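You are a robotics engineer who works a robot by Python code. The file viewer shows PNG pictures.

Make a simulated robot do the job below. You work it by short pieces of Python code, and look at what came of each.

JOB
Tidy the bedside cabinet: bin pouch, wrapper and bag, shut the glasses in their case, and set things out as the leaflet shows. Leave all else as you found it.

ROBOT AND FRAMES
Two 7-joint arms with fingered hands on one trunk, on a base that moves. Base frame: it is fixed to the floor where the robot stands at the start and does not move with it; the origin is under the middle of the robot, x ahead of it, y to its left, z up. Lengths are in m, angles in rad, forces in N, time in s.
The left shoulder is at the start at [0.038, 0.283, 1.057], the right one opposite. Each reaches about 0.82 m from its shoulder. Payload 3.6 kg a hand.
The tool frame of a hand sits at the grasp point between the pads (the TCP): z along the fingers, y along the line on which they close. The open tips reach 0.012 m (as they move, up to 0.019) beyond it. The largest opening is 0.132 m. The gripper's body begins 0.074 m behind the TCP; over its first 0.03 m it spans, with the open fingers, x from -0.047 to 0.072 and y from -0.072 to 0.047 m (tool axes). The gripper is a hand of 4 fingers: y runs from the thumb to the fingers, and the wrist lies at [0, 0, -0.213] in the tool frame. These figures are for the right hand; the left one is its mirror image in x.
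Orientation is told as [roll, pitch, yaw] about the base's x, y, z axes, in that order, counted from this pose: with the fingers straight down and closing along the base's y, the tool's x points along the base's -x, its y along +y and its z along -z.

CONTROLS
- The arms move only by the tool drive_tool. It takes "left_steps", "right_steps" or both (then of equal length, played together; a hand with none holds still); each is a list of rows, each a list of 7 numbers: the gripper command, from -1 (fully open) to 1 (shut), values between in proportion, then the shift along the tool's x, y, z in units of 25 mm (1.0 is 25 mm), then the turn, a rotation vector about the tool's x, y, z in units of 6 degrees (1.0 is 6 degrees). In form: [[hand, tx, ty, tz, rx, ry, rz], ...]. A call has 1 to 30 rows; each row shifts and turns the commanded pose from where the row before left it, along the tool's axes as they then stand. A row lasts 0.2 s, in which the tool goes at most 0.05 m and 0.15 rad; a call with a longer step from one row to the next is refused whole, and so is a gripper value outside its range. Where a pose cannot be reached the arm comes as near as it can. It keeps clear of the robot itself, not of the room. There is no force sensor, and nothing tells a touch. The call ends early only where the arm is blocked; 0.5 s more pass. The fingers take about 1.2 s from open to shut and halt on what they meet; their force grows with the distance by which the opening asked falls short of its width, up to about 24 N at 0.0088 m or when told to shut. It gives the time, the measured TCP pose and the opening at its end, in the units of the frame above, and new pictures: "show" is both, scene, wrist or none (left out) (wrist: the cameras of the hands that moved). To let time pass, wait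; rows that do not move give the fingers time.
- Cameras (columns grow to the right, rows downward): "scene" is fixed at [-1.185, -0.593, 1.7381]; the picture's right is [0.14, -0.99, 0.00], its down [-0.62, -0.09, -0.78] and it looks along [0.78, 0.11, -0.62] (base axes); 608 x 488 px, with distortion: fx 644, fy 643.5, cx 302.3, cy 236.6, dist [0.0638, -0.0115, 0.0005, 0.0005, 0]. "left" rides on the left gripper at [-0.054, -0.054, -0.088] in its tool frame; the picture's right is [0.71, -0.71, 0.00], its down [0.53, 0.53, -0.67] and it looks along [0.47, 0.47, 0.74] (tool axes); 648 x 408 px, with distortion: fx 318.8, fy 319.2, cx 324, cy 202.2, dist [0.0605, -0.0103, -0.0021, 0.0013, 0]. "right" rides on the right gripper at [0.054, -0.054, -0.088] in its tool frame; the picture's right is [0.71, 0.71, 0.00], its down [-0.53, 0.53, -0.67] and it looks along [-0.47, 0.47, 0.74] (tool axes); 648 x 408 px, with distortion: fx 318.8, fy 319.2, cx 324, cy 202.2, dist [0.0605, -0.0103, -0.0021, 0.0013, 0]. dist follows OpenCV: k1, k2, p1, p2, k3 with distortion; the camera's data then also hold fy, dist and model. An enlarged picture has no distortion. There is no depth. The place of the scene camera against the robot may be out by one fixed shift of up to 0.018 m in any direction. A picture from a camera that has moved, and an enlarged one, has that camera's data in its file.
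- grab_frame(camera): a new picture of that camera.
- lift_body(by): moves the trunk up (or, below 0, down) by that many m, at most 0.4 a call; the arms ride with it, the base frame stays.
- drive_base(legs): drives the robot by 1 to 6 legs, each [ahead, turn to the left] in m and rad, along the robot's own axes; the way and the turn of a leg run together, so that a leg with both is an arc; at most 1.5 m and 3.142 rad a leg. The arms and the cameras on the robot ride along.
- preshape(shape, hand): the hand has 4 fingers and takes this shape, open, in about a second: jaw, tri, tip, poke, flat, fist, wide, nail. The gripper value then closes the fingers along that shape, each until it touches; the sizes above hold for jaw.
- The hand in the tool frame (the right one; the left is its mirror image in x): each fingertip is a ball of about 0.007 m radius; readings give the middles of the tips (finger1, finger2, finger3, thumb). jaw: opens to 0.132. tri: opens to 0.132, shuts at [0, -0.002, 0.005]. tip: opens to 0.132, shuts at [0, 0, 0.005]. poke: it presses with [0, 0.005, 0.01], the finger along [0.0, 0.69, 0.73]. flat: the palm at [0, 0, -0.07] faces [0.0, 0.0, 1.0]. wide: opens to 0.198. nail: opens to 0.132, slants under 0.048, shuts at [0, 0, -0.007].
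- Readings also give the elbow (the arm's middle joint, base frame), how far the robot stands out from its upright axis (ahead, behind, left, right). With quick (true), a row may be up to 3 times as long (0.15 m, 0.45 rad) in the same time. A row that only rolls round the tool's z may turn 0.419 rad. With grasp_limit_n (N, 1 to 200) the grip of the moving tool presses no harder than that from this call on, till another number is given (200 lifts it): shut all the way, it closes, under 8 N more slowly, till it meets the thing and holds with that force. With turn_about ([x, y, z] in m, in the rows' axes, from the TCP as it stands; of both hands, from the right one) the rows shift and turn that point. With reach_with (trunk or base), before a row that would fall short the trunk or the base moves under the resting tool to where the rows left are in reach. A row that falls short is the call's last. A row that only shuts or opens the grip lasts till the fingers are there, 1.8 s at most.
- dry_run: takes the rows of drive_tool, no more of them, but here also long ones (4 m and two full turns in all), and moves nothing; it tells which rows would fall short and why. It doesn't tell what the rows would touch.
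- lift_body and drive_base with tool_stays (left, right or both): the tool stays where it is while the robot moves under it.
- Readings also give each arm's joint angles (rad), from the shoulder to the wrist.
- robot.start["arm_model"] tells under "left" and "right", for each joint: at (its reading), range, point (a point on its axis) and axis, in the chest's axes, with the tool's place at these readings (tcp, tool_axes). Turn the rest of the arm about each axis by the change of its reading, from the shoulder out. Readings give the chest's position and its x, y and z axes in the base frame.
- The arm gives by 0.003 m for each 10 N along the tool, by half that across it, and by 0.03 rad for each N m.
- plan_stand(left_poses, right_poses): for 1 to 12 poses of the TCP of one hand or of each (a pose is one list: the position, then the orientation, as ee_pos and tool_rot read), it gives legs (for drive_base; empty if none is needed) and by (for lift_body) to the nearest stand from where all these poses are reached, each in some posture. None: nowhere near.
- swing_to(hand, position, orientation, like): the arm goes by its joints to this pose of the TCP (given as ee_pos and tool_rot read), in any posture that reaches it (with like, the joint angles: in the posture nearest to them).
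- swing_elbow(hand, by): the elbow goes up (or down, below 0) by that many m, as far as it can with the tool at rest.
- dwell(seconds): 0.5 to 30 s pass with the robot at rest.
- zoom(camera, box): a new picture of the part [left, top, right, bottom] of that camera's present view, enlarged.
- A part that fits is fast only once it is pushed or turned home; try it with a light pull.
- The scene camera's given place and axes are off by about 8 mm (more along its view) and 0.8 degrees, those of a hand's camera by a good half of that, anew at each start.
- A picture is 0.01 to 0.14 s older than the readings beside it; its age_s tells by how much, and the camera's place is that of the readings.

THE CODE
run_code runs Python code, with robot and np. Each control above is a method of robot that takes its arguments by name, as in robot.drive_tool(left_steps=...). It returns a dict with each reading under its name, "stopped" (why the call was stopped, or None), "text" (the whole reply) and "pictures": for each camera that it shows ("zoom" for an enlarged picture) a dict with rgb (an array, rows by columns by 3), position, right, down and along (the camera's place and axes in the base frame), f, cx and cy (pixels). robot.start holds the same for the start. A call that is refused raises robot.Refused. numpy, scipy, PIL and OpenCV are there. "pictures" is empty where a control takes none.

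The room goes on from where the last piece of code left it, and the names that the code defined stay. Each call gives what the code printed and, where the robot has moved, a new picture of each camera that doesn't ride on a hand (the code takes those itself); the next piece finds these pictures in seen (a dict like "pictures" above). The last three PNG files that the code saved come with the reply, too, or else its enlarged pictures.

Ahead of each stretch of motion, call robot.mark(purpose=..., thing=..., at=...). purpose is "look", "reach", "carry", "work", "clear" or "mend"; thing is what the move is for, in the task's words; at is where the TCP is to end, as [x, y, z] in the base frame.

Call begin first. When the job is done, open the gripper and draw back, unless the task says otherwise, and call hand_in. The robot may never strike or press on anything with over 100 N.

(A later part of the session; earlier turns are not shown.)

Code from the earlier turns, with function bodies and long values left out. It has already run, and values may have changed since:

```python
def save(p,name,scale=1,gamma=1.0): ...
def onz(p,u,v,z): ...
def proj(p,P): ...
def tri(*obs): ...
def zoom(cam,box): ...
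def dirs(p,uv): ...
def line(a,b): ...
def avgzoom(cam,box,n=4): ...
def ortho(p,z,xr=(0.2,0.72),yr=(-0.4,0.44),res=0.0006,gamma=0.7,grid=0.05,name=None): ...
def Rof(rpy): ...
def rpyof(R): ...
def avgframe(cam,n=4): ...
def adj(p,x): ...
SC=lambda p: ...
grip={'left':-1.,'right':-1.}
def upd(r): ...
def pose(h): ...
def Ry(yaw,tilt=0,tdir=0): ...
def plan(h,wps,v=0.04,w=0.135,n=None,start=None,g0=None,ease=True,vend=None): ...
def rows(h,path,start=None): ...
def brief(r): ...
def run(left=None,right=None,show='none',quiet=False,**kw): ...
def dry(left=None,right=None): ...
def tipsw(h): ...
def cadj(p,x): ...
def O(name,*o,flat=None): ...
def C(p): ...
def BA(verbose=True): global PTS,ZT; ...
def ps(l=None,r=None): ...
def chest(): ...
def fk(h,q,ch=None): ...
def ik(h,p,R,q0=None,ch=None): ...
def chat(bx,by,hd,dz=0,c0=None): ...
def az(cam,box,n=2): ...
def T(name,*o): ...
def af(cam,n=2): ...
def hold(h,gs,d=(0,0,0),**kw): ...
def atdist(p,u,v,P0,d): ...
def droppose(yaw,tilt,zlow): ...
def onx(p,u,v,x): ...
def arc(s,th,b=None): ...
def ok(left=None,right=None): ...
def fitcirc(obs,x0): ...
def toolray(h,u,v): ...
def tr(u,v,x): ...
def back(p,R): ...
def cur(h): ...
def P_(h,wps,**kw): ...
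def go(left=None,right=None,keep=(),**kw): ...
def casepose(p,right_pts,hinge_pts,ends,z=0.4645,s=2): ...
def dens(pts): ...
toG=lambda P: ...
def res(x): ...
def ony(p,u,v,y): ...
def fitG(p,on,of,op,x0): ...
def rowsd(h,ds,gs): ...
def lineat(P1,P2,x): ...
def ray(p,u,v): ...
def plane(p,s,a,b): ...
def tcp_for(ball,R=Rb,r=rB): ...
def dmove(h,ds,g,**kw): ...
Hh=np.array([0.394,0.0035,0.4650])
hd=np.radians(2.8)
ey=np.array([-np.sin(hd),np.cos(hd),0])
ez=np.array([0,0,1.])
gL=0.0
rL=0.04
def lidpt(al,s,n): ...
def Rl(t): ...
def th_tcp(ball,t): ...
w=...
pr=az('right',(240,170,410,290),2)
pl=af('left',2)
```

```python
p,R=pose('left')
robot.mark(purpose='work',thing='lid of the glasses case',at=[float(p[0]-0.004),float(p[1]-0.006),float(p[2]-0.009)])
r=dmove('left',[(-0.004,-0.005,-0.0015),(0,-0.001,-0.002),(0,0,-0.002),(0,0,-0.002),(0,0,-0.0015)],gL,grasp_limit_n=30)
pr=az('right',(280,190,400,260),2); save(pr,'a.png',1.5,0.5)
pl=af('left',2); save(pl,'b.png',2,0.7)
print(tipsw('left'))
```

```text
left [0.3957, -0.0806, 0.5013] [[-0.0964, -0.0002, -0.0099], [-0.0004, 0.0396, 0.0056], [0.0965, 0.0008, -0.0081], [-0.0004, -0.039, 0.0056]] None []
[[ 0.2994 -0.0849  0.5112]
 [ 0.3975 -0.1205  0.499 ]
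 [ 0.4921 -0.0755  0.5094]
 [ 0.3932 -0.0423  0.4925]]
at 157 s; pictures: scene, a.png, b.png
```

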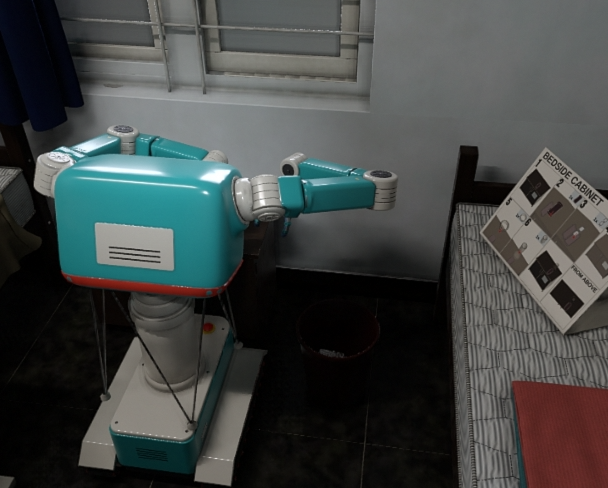

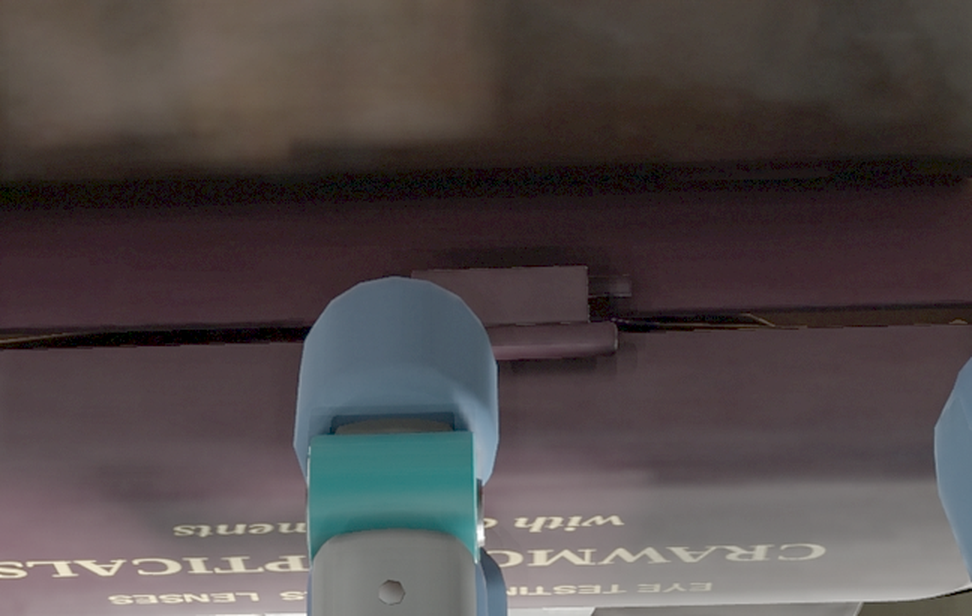

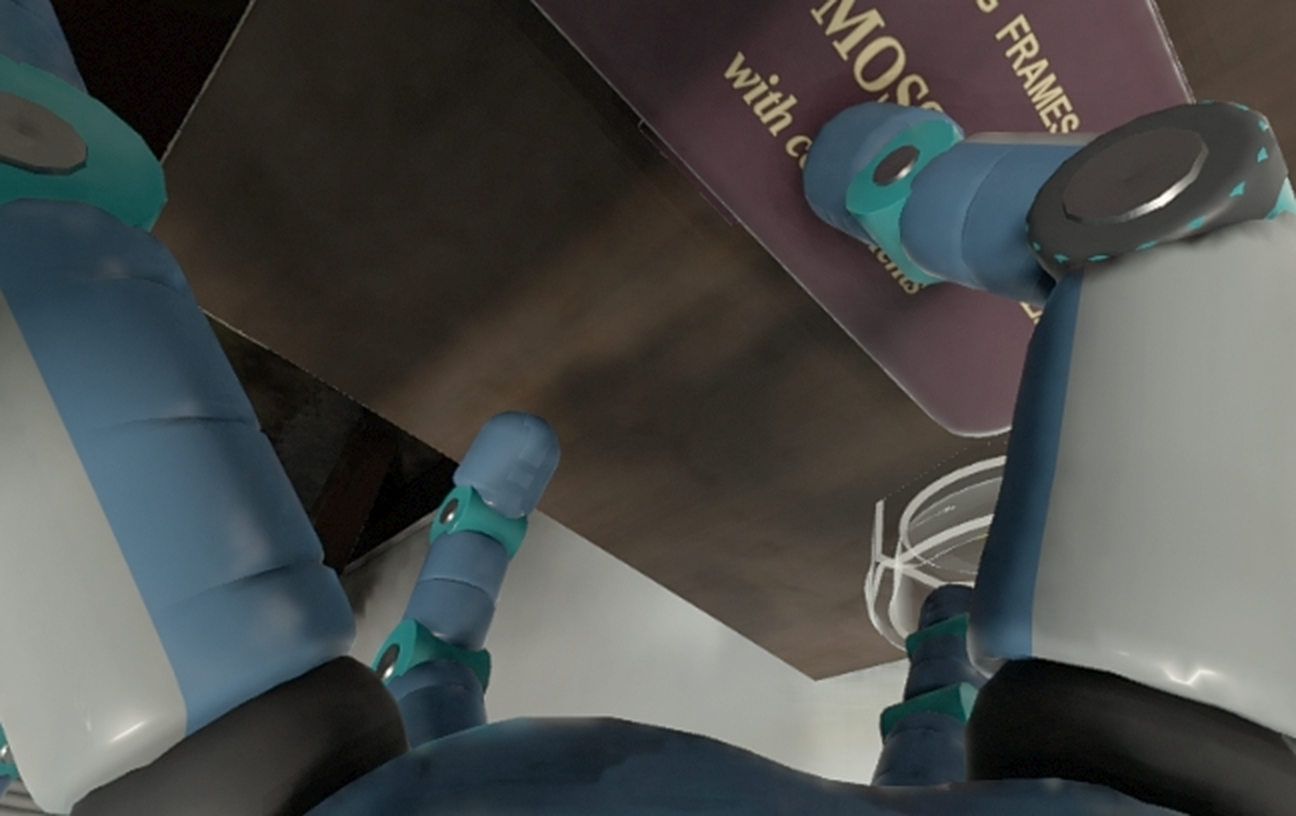

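```python
r=dmove('left',[(0,0,-0.0012),(0,0,-0.0012),(0,0,-0.0011)],gL)
pr=az('right',(280,190,400,260),2); save(pr,'a.png',1.5,0.5)
print(tipsw('left'))
```

```text
left [0.3944, -0.0816, 0.5019] [[-0.0964, -0.0002, -0.0099], [-0.0004, 0.0396, 0.0056], [0.0965, 0.0008, -0.0081], [0.0002, -0.0398, 0.0043]] None []
[[ 0.2981 -0.0858  0.5117]
 [ 0.3961 -0.1215  0.4993]
 [ 0.4908 -0.0766  0.5101]
 [ 0.3925 -0.0423  0.4946]]
at 158 s; pictures: scene, a.png
```

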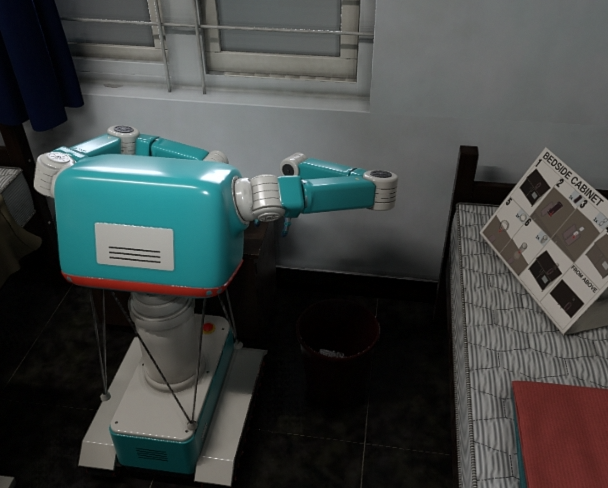

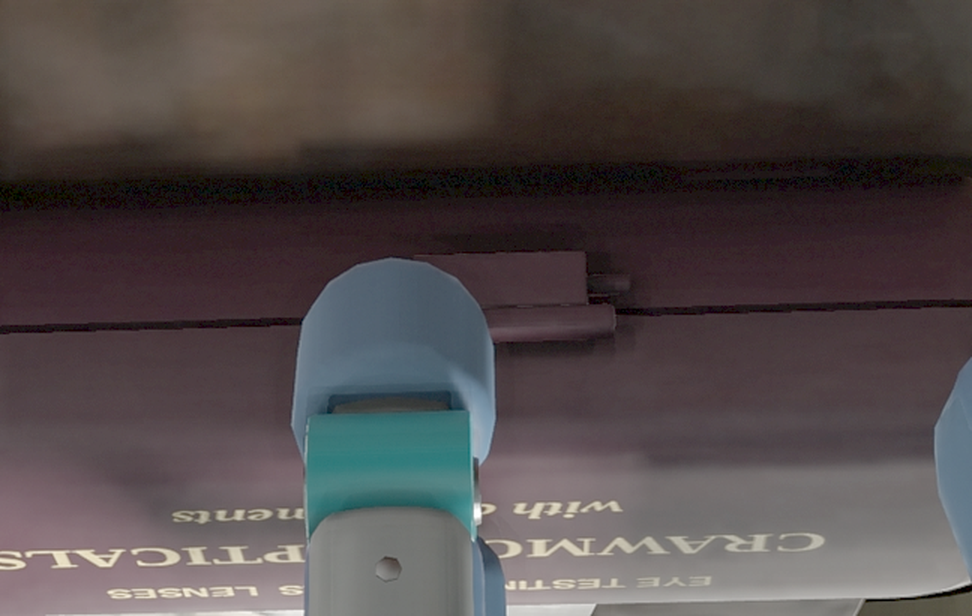

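```python
pr0=pr
r=dmove('left',[(0,0,-0.0013),(0,0,-0.0013)],gL)
pr=az('right',(280,190,400,260),2); save(pr,'a.png',1.5,0.5)
print(tipsw('left'))
for q in (pr0,pr):
    g=q['rgb'].astype(float).mean(2)
    print(g[196:214,470:520].mean(1).round(0))
```

```text
left [0.3944, -0.0817, 0.5014] [[-0.0964, -0.0002, -0.0099], [-0.0004, 0.0396, 0.0056], [0.0965, 0.0008, -0.0081], [0.0002, -0.0398, 0.0043]] None []
[[ 0.298  -0.0858  0.5109]
 [ 0.3961 -0.1216  0.4987]
 [ 0.4907 -0.0769  0.5099]
 [ 0.3926 -0.0424  0.4942]]
[12. 12. 12. 12. 12. 12. 13.  7.  3.  2.  2.  2.  4. 11. 15. 14. 14. 14.]
[11. 11. 11. 11. 11. 12.  8.  3.  3.  2.  2.  3.  9. 13. 12. 12. 12. 13.]
at 158 s; pictures: scene, a.png
```

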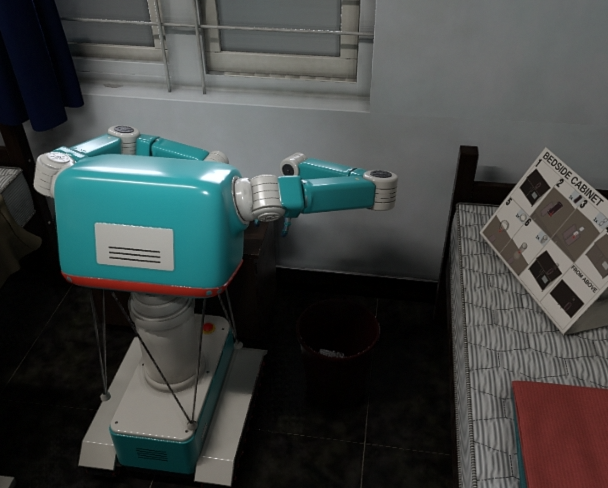

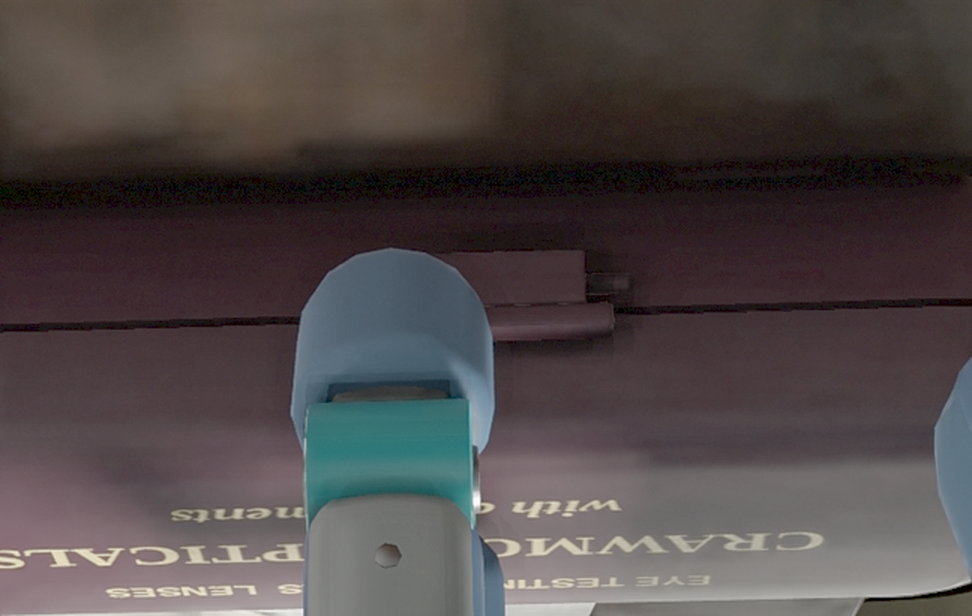

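```python
p,R=pose('left')
Rc=Ry(-132.2)
robot.mark(purpose='reach',thing='glasses case',at=[0.3945,-0.028,0.525])
go(left=P_('left',[(p+[0,0.002,0.012],Ry(-175,4,-87),0.0),(np.array([0.3945,-0.028,0.525]),Rc,-0.7)],v=0.02))
r=robot.preshape(shape='jaw',hand='left'); upd(r); grip['left']=-1
pr=az('right',(240,170,410,290),2); save(pr,'a.png',1.5,0.55)
pl=af('left',2); save(pl,'b.png',2,0.7)
ortho(C(pl),0.4815,xr=(0.30,0.50),yr=(-0.10,0.08),res=0.00025,grid=0.02,name='c.png')
print(tipsw('left'))
```

```text
left [0.394, -0.0276, 0.5175] [0.01, -0.013, -2.306] w 0.1115 q [1.649, 0.398, -1.339, 1.845, 1.318, -1.539, 1.054] el [0.4276, 0.2649, 0.7457]
right [0.3993, -0.2351, 0.5251] [0.248, -0.239, 0.751] w 0.105 q [0.99, 1.363, -0.857, 2.309, 1.452, -1.169, -1.223] el [0.2586, -0.5587, 0.7586]
t 160.4 chest [0.0787, -0.0039, 0.8118] base [0.0092, -0.0015, -0.005] stopped None
left err mm [-0.5  0.4 -7.5] deg [-0.9  0.1  0.1] [[-0.0964, -0.0002, -0.0099], [-0.0007, 0.0624, 0.0047], [0.0965, 0.0008, -0.0081], [0.0001, -0.0626, 0.0059]]
[[ 0.3442 -0.0828  0.5134]
 [ 0.4483 -0.077   0.5131]
 [ 0.4437  0.0266  0.5118]
 [ 0.3402  0.0207  0.5117]]
at 161 s; pictures: scene, a.png, b.png, c.png
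```

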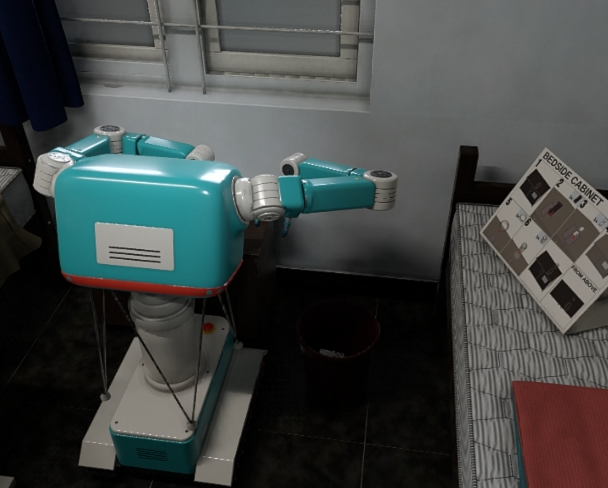

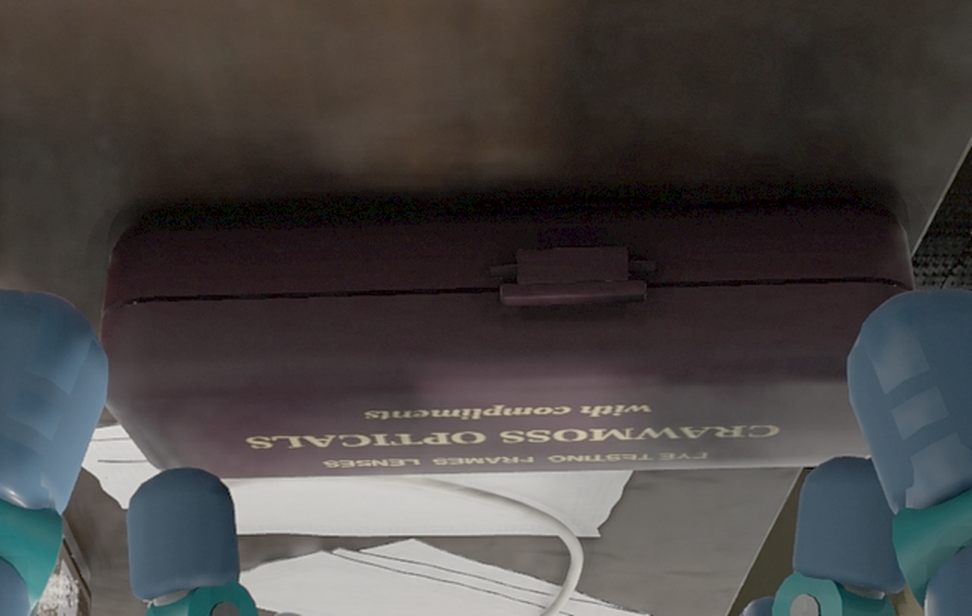

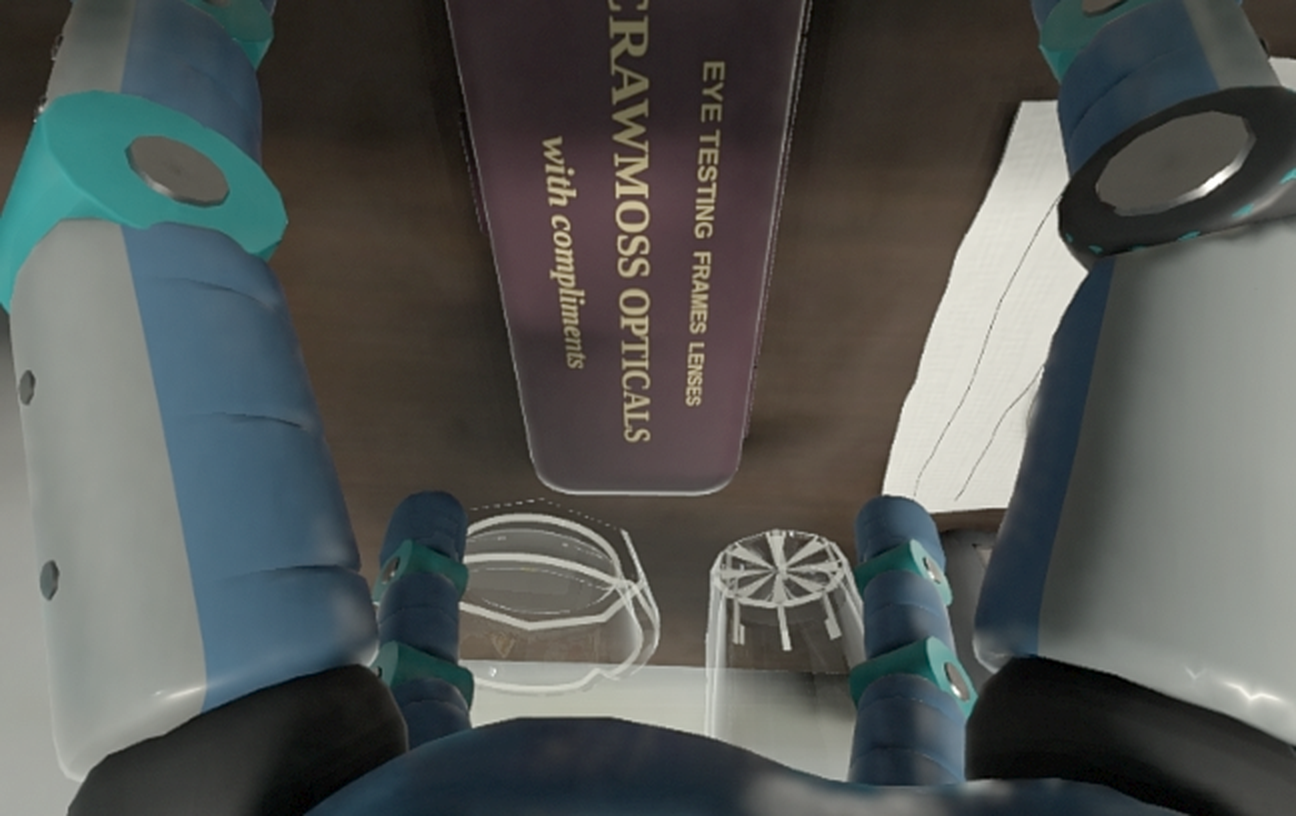

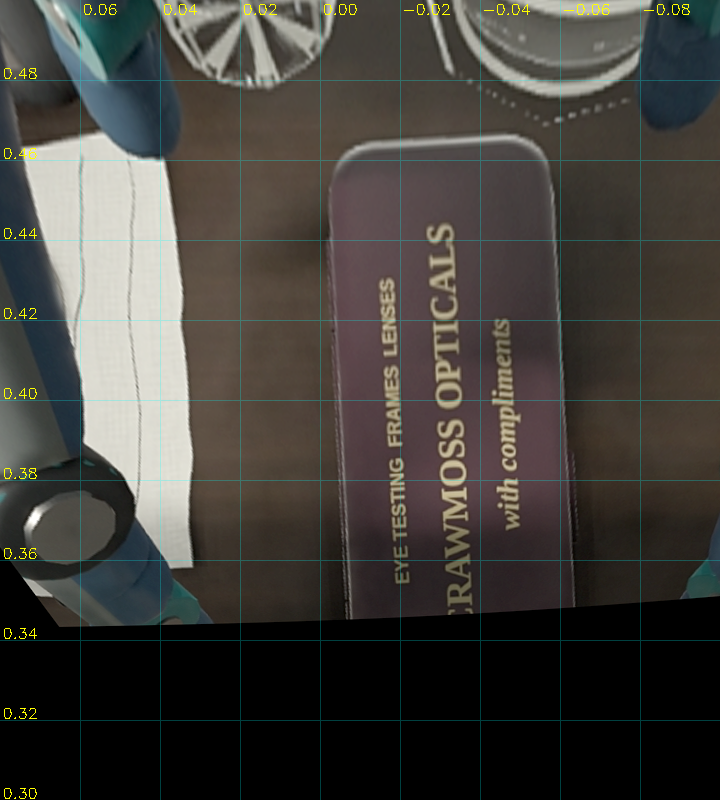

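```python
T('S',(pr,1.5,256,442),(pl,2,637,436)); T('w',(pr,1.5,643,410),(pl,2,552,144)); T('s',(pr,1.5,370,415),(pl,2,576,365))
for z in (0.4815,0.478):
    print(z,[np.round(onz(C(pl),u/2,v/2,z),4).tolist() for u,v in [(447,10),(528,440),(808,10),(742,450),(640,494)]])
print([np.round(onz(C(pr),u/1.5,v/1.5,0.4648),4).tolist() for u,v in [(104,318),(140,299),(480,291),(870,282),(913,292)]])
print(pose('left'))
```

```text
S [ 0.4431 -0.0297  0.4814] [0.0005, 0.0005]
w [ 0.3696 -0.0478  0.4819] [0.0006, 0.0006]
s [ 0.4201 -0.045   0.4816] [0.0003, 0.0003]
0.4815 [[0.3498, -0.0634, 0.4815], [0.4457, -0.0582, 0.4815], [0.3467, -0.0066, 0.4815], [0.4456, -0.0018, 0.4815], [0.4654, -0.028, 0.4815]]
0.478 [[0.3505, -0.0644, 0.478], [0.4492, -0.059, 0.478], [0.3473, -0.0059, 0.478], [0.4492, -0.001, 0.478], [0.4695, -0.0279, 0.478]]
[[0.4701, -0.0512, 0.4648], [0.4617, -0.06, 0.4648], [0.3998, -0.0628, 0.4648], [0.3302, -0.0658, 0.4648], [0.3215, -0.0612, 0.4648]]
(array([ 0.394 , -0.0279,  0.5175]), array([[ 0.6722,  0.7404, -0.0013],
       [ 0.7403, -0.6721, -0.0163],
       [-0.013 ,  0.01  , -0.9999]]))
at 161 s; pictures: none, as the robot has not moved
```

```python
gp=np.array([0.392,-0.0326,0.4685]); Rc=Ry(-132.1)
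robot.mark(purpose='reach',thing='glasses case',at=gp.tolist())
go(left=P_('left',[(gp+[0,0,0.025],Rc,-0.9),(gp,Rc,-0.75)],v=0.015))
r=hold('left',[-0.55,-0.35,-0.1,0.2],grasp_limit_n=10)
print(tipsw('left'))
pl=af('left',2); save(pl,'b.png',2,0.7)
pr=az('right',(240,170,410,290),2); save(pr,'a.png',1.5,0.55)
```

```text
left [0.3925, -0.0317, 0.4681] [0.005, 0.002, -2.308] w 0.1127 q [1.585, 0.342, -1.414, 1.765, 1.227, -1.485, 1.033] el [0.421, 0.2533, 0.7163]
right [0.3993, -0.235, 0.5251] [0.248, -0.239, 0.751] w 0.105 q [0.99, 1.363, -0.857, 2.309, 1.45, -1.169, -1.225] el [0.2586, -0.5587, 0.7586]
t 162.7 chest [0.0786, -0.0039, 0.8118] base [0.0092, -0.0015, -0.005] stopped None
left err mm [ 0.5  0.9 -0.4] deg [-0.1 -0.3 -0.1] [[-0.0596, 0.0004, 0.0065], [0.0004, 0.0587, 0.0061], [0.0588, -0.0006, 0.0063], [-0.0005, -0.0613, 0.0058]]
left [0.3924, -0.0316, 0.4683] [0.005, 0.002, -2.306] w 0.0842 q [1.585, 0.344, -1.414, 1.765, 1.227, -1.485, 1.035] el [0.421, 0.2533, 0.7163]
right [0.3993, -0.235, 0.525] [0.248, -0.239, 0.751] w 0.105 q [0.99, 1.363, -0.857, 2.309, 1.45, -1.169, -1.225] el [0.2586, -0.5587, 0.7586]
t 164.8 chest [0.0787, -0.0039, 0.8118] base [0.0092, -0.0015, -0.005] stopped None
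[[-0.0466, 0.0008, 0.0049], [0.0006, 0.0484, 0.005], [0.0492, 0.0004, 0.0053], [-0.0001, -0.0497, 0.0049]]
[[ 0.3618 -0.0667  0.4633]
 [ 0.4287 -0.0636  0.4635]
 [ 0.4257  0.0046  0.4631]
 [ 0.3555  0.0017  0.4632]]
at 165 s; pictures: scene, b.png, a.png
```

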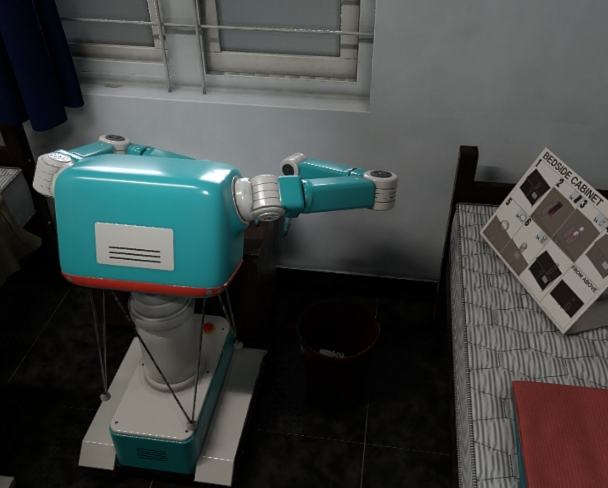

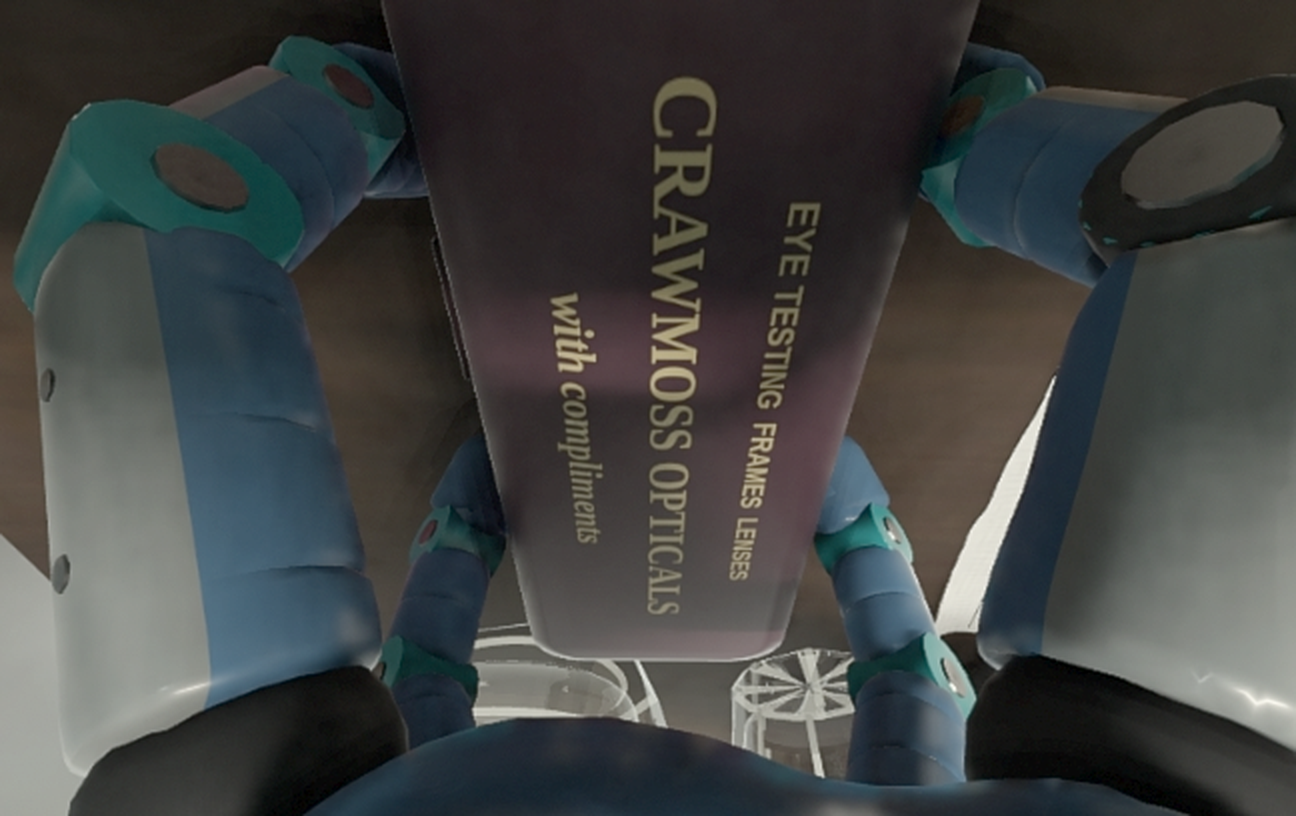

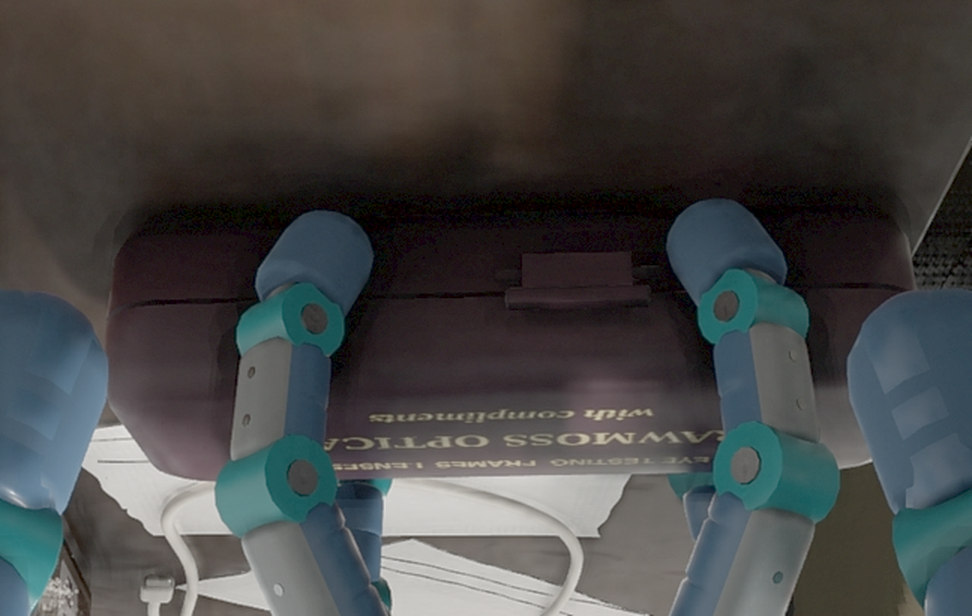

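```python
p,R=pose('left')
tp=np.array([p[0]+0.007,p[1]+0.0222,0.4682]); Rt=Ry(-135)
robot.mark(purpose='carry',thing='glasses case',at=tp.tolist())
go(left=P_('left',[(p+[0.001,0.003,0.006],Ry(-132.6),0.2),(tp+[-0.001,-0.003,0.006],Ry(-134.7),0.2),(tp,Rt,0.2)],v=0.007))
print(tipsw('left'))
pl=af('left',2)
print([np.round(onz(C(pl),u/2,v/2,0.4815),4).tolist() for u,v in [(386,10),(530,620),(975,10),(785,625),(660,660),(566,302),(588,540),(685,80),(662,612)]])
save(pl,'b.png',2,0.7)
```

```text
left [0.3987, -0.0096, 0.4693] [-0.005, -0.003, -2.353] w 0.0836 q [1.573, 0.41, -1.412, 1.806, 1.237, -1.48, 0.96] el [0.421, 0.2756, 0.7187]
right [0.3993, -0.235, 0.525] [0.248, -0.239, 0.751] w 0.105 q [0.99, 1.363, -0.857, 2.309, 1.45, -1.169, -1.225] el [0.2586, -0.5587, 0.7586]
t 167.1 chest [0.0786, -0.0039, 0.8118] base [0.0092, -0.0015, -0.005] stopped None
left err mm [-0.7 -0.2  1.1] deg [0.1 0.3 0.2] [[-0.0466, 0.0008, 0.0049], [0.0006, 0.0484, 0.005], [0.0482, 0.0003, 0.0063], [-0.0001, -0.0497, 0.0049]]
[[ 0.3664 -0.0432  0.4645]
 [ 0.4334 -0.0433  0.4641]
 [ 0.4329  0.0244  0.4629]
 [ 0.3633  0.0254  0.4646]]
[[0.3437, -0.0349, 0.4815], [0.4515, -0.0347, 0.4815], [0.3437, 0.0189, 0.4815], [0.4534, 0.018, 0.4815], [0.4686, -0.0077, 0.4815], [0.3747, -0.0211, 0.4815], [0.4244, -0.0213, 0.4815], [0.3492, -0.0073, 0.4815], [0.4485, -0.0076, 0.4815]]
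at 167 s; pictures: scene, b.png
```

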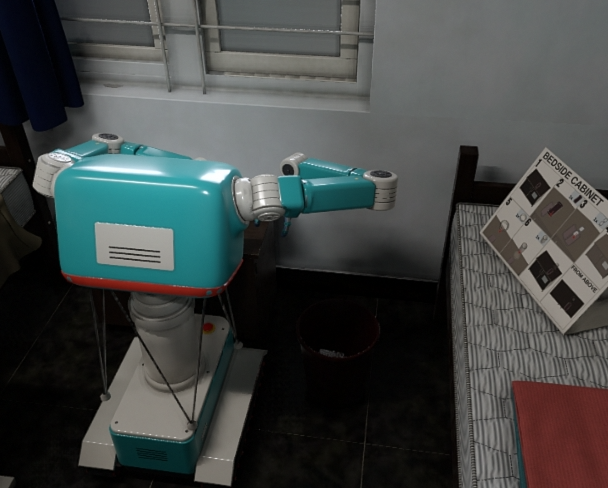

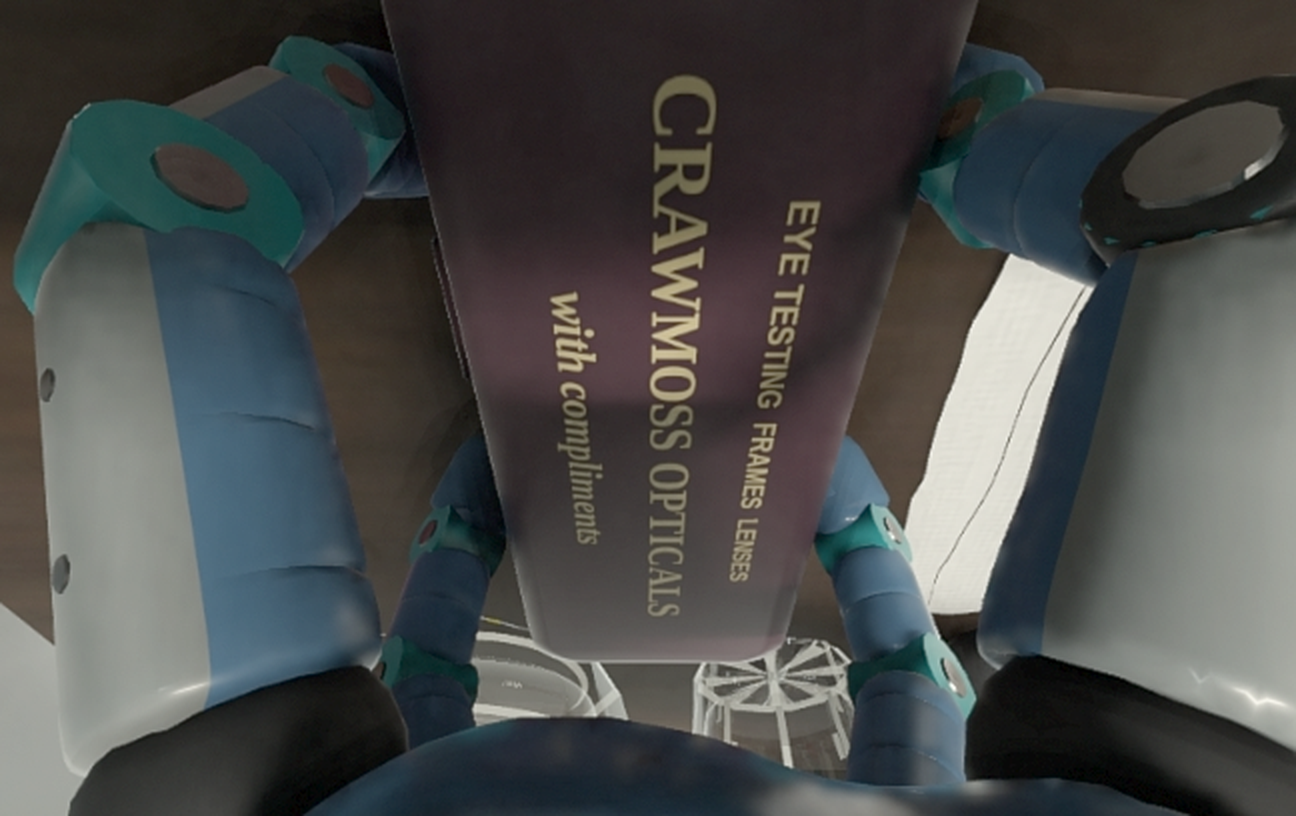

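```python
p,R=pose('left')
robot.mark(purpose='clear',thing='glasses case',at=[float(p[0]),float(p[1]),0.52])
r=hold('left',[-0.45,-0.65,-0.7],d=(0,0,-0.0003))
p,R=pose('left')
robot.mark(purpose='reach',thing='tumbler',at=[0.52,0.028,0.61])
pL=P_('left',[(p+[0,0,0.045],Rt,-0.7),(np.array([0.43,0.005,0.585]),Rt,-0.7),(np.array([0.52,0.028,0.61]),Rt,-0.7)],v=0.025)
pR=P_('right',[(np.array([0.55,-0.205,0.54]),Ry(45,10,90),-1.0)],v=0.018)
go(left=pL,right=pR)
pl=af('left',2); save(pl,'b.png',2,0.7)
pr=af('right',2); save(pr,'a.png',2,0.7)
```

```text
left [0.3989, -0.0119, 0.4666] [-0.008, -0.004, -2.353] w 0.1119 q [1.571, 0.408, -1.414, 1.801, 1.239, -1.478, 0.958] el [0.4218, 0.2765, 0.7186]
right [0.3993, -0.2351, 0.5251] [0.248, -0.239, 0.751] w 0.105 q [0.99, 1.363, -0.857, 2.309, 1.45, -1.169, -1.225] el [0.2586, -0.5587, 0.7586]
t 169.1 chest [0.0787, -0.0039, 0.8118] base [0.0092, -0.0015, -0.005] stopped None
[[-0.0627, -0.0001, 0.0056], [-0.0001, 0.0626, 0.0068], [0.0632, -0.0001, 0.0063], [0.0002, -0.063, 0.0049]]
left [0.519, 0.0299, 0.6108] [0.004, 0.002, -2.354] w 0.1119 q [1.787, 0.588, -1.196, 1.599, 1.518, -1.634, 0.602] el [0.4357, 0.3091, 0.8077]
right [0.5518, -0.2059, 0.5398] [0.13, -0.121, 0.778] w 0.1314 q [1.37, 0.984, -0.979, 1.705, 1.461, -1.468, -1.395] el [0.3653, -0.4645, 0.7481]
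t 171.8 chest [0.0801, -0.0039, 0.8113] base [0.0092, -0.0015, -0.005] stopped None
left err mm [-1.   1.9  0.8] deg [-0.1 -0.2  0.1] [[-0.0627, -0.0001, 0.0056], [-0.0001, 0.0626, 0.0068], [0.0632, -0.0001, 0.0063], [0.0002, -0.063, 0.0049]]
right err mm [ 1.8 -0.9 -0.2] deg [0.2 0.3 0.1] [[0.0726, -0.0003, 0.0052], [0.0008, 0.0735, 0.0053], [-0.073, -0.0003, 0.0059], [-0.0001, -0.0726, 0.0051]]
at 172 s; pictures: scene, b.png, a.png
```

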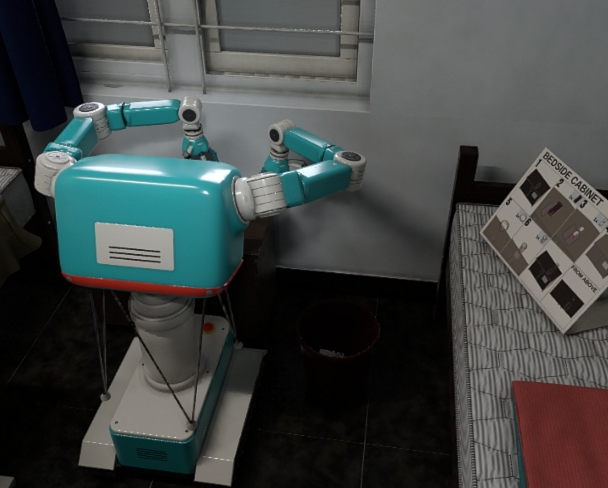

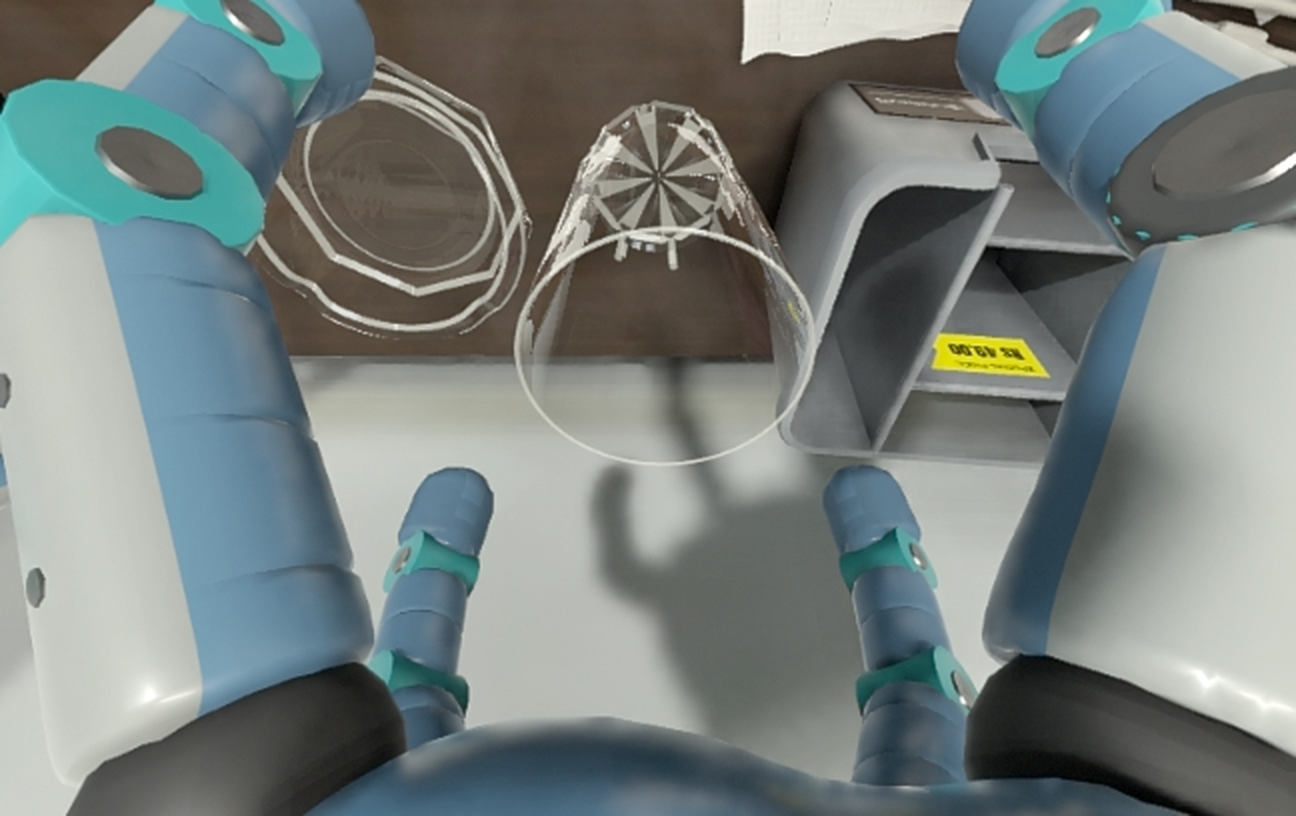

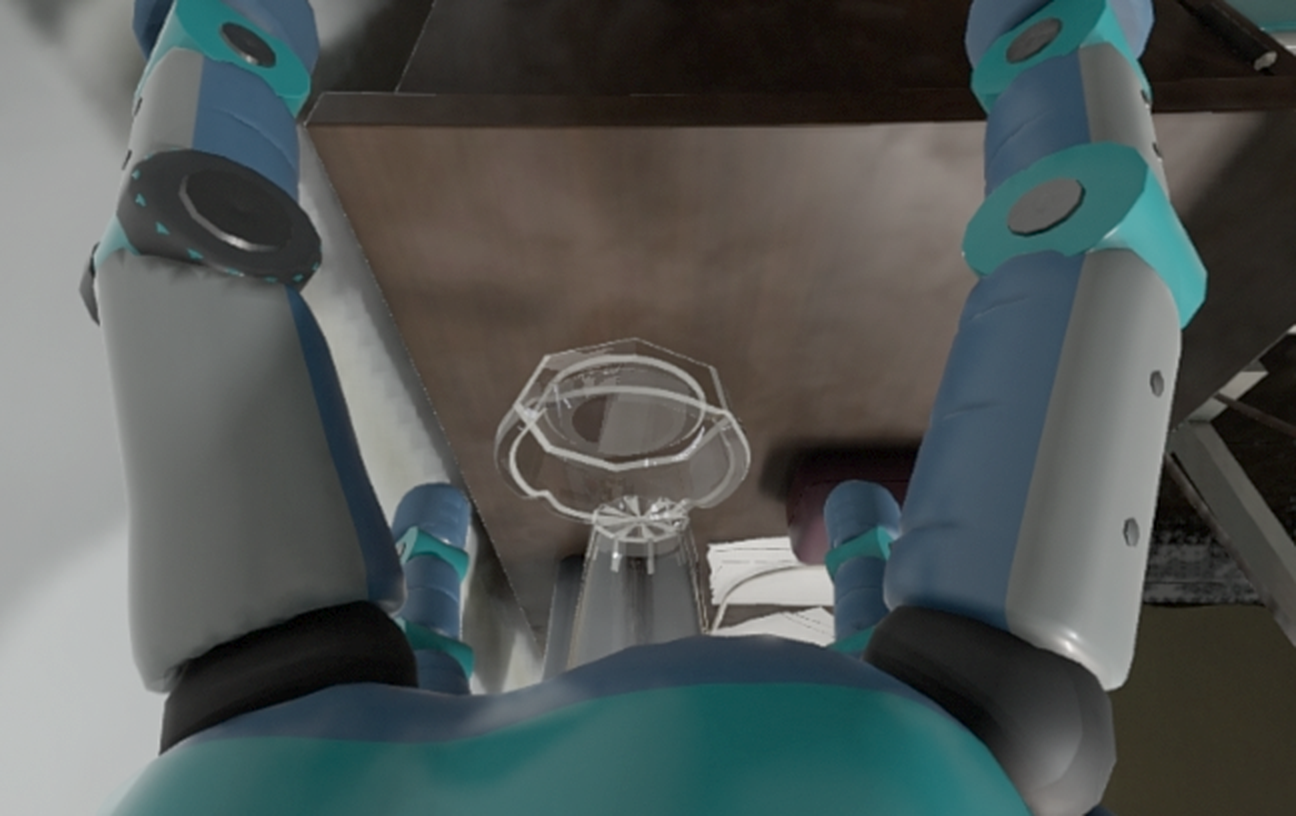

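```python
from scipy.optimize import least_squares
def circ(P):
    P=np.array(P)[:,:2]; f=lambda x:np.linalg.norm(P-x[:2],axis=1)-x[2]
    s=least_squares(f,[*P.mean(0),0.04]); return s.x.round(4),np.abs(s.fun).max().round(4)
rim=[(516,350),(540,281),(600,239),(665,229),(740,243),(795,286),(814,345),(790,407),(730,451),(660,464),(590,448),(535,402)]
for z in (0.555,0.56,0.564,0.568): print(z,circ([onz(C(pl),u/2,v/2,z) for u,v in rim]))
print('foot',T('foot star',(pl,2,659,177),(pr,2,640,522)), onz(C(pl),659/2,177/2,0.446),onz(C(pr),320,261,0.446))
for z in (0.53,0.545,0.56):
    print(z,[np.round(onz(C(pl),u/2,v/2,z),3).tolist()[:2] for u,v in [(900,165),(845,205),(778,428),(800,450),(1000,170)]])
print('tidy foot',[np.round(onz(C(pl),u/2,v/2,0.446),3).tolist()[:2] for u,v in [(845,82),(805,115),(776,228)]])
oct_r=[(634,339),(546,356),(715,366),(519,412),(725,411),(548,452),(616,469),(690,455)]
print([np.round(onz(C(pr),u/2,v/2,0.444),4).tolist()[:2] for u,v in oct_r])
print(circ([onz(C(pr),u/2,v/2,0.444) for u,v in oct_r[:3]+oct_r[5:]]))
oct_l=[(383,57),(480,110),(516,210),(494,274),(417,293),(330,255)]
print([np.round(onz(C(pl),u/2,v/2,0.444),4).tolist()[:2] for u,v in oct_l]); print(circ([onz(C(pl),u/2,v/2,0.444) for u,v in oct_l]))
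ortho(C(pl),0.472,xr=(0.46,0.66),yr=(-0.14,0.06),res=0.00025,grid=0.02,name='c.png')
ortho(C(pr),0.472,xr=(0.46,0.66),yr=(-0.16,0.04),res=0.00025,grid=0.02,name='a.png')
```

```text
0.555 (array([0.5607, 0.0333, 0.0405]), np.float64(0.0005))
0.56 (array([0.5567, 0.0331, 0.039 ]), np.float64(0.0005))
0.564 (array([0.5534, 0.033 , 0.0378]), np.float64(0.0005))
0.568 (array([0.5502, 0.0328, 0.0366]), np.float64(0.0004))
foot star [0.5544 0.0329 0.4481] [0.0006, 0.0006]
foot [0.5544 0.0329 0.4481] [0.5546 0.0328 0.446 ] [0.5551 0.0376 0.446 ]
0.53 [[0.516, 0.092], [0.527, 0.081], [0.61, 0.075], [0.621, 0.085], [0.518, 0.118]]
0.545 [[0.51, 0.087], [0.52, 0.076], [0.595, 0.071], [0.605, 0.08], [0.512, 0.109]]
0.56 [[0.504, 0.081], [0.513, 0.071], [0.58, 0.067], [0.589, 0.074], [0.505, 0.101]]
tidy foot [[0.521, 0.098], [0.532, 0.086], [0.576, 0.082]]
[[0.5561, -0.1122], [0.5914, -0.1024], [0.5233, -0.0961], [0.6081, -0.0651], [0.5163, -0.0654], [0.5992, -0.0326], [0.5668, -0.0166], [0.5299, -0.0295]]
(array([ 0.5619, -0.0647,  0.0484]), np.float64(0.0013))
[[0.5148, -0.0637], [0.5313, -0.0334], [0.5696, -0.0256], [0.5995, -0.0396], [0.6097, -0.0758], [0.5913, -0.1081]]
(array([ 0.562 , -0.071 ,  0.0477]), np.float64(0.0018))
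at 172 s; pictures: c.png, a.png
```

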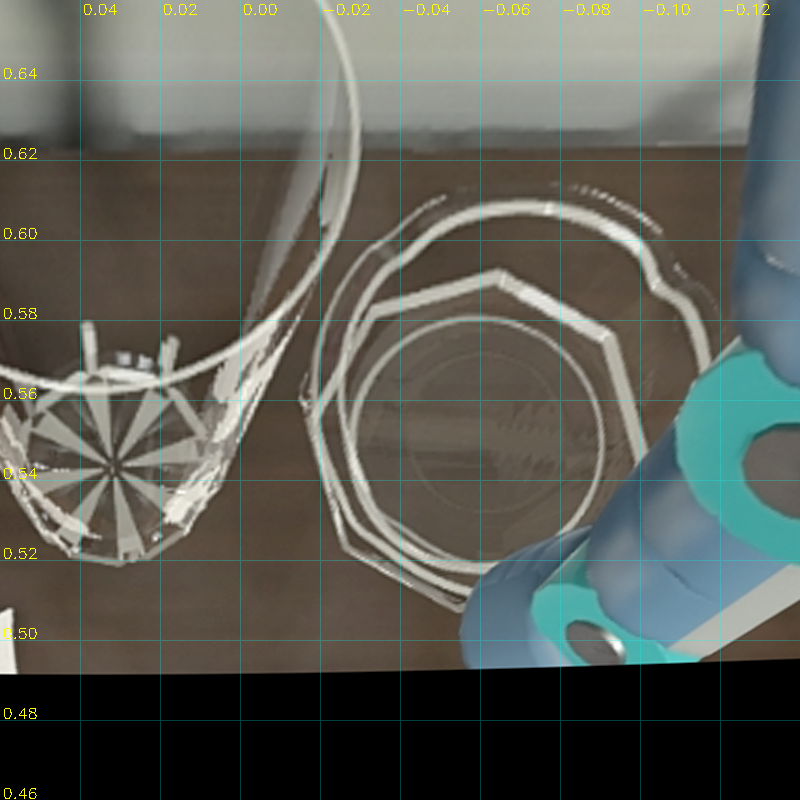

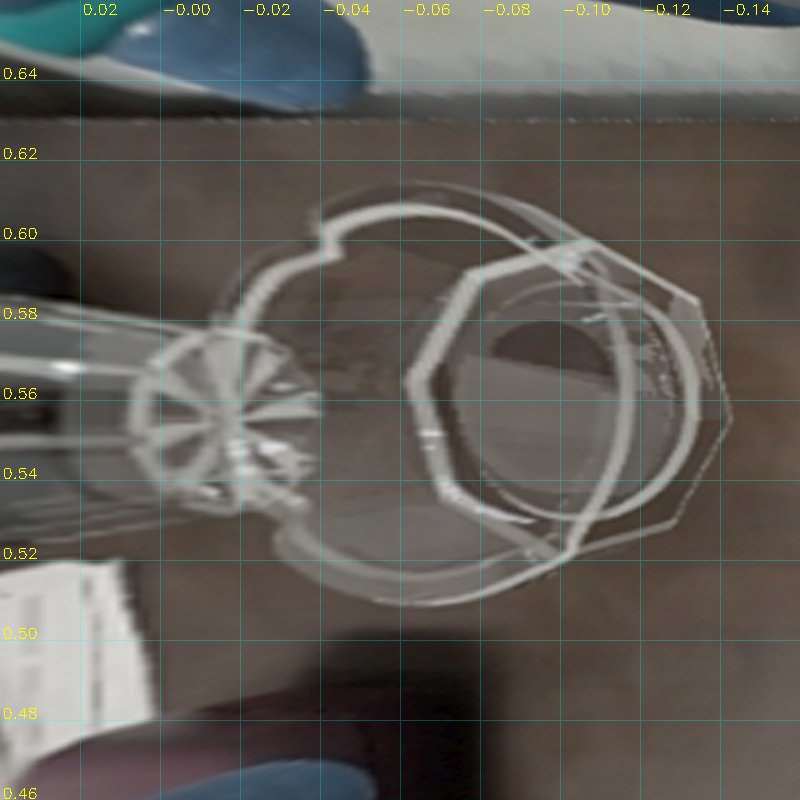

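```python
tg=np.array([0.5545,0.033,0.555])
robot.mark(purpose='reach',thing='tumbler',at=tg.tolist())
go(left=P_('left',[(tg+[-0.006,0,0.045],Rt,-0.55),(tg+[0,0,0.028],Rt,-0.52),(tg,Rt,-0.52)],v=0.013))
pl=af('left',2); save(pl,'b.png',2,0.7)
print(tipsw('left'))
```

```text
left [0.5535, 0.0326, 0.5567] [0.004, 0.004, -2.354] w 0.0985 q [1.716, 0.529, -1.241, 1.426, 1.435, -1.553, 0.468] el [0.4345, 0.2958, 0.7793]
right [0.5516, -0.206, 0.5401] [0.13, -0.121, 0.778] w 0.1314 q [1.37, 0.986, -0.979, 1.707, 1.461, -1.466, -1.395] el [0.3653, -0.4645, 0.7481]
t 173.7 chest [0.0798, -0.0039, 0.8114] base [0.0092, -0.0015, -0.005] stopped None
left err mm [-1.  -0.4  1.7] deg [ 0.  -0.3  0.1] [[-0.0568, -0.0003, 0.0046], [0.0, 0.0563, 0.0051], [0.0573, 0.0, 0.0049], [0.0002, -0.057, 0.0053]]
[[ 0.5132 -0.0074  0.5519]
 [ 0.5934 -0.0071  0.5518]
 [ 0.594   0.0732  0.552 ]
 [ 0.5133  0.073   0.5512]]
at 174 s; pictures: scene, b.png
```

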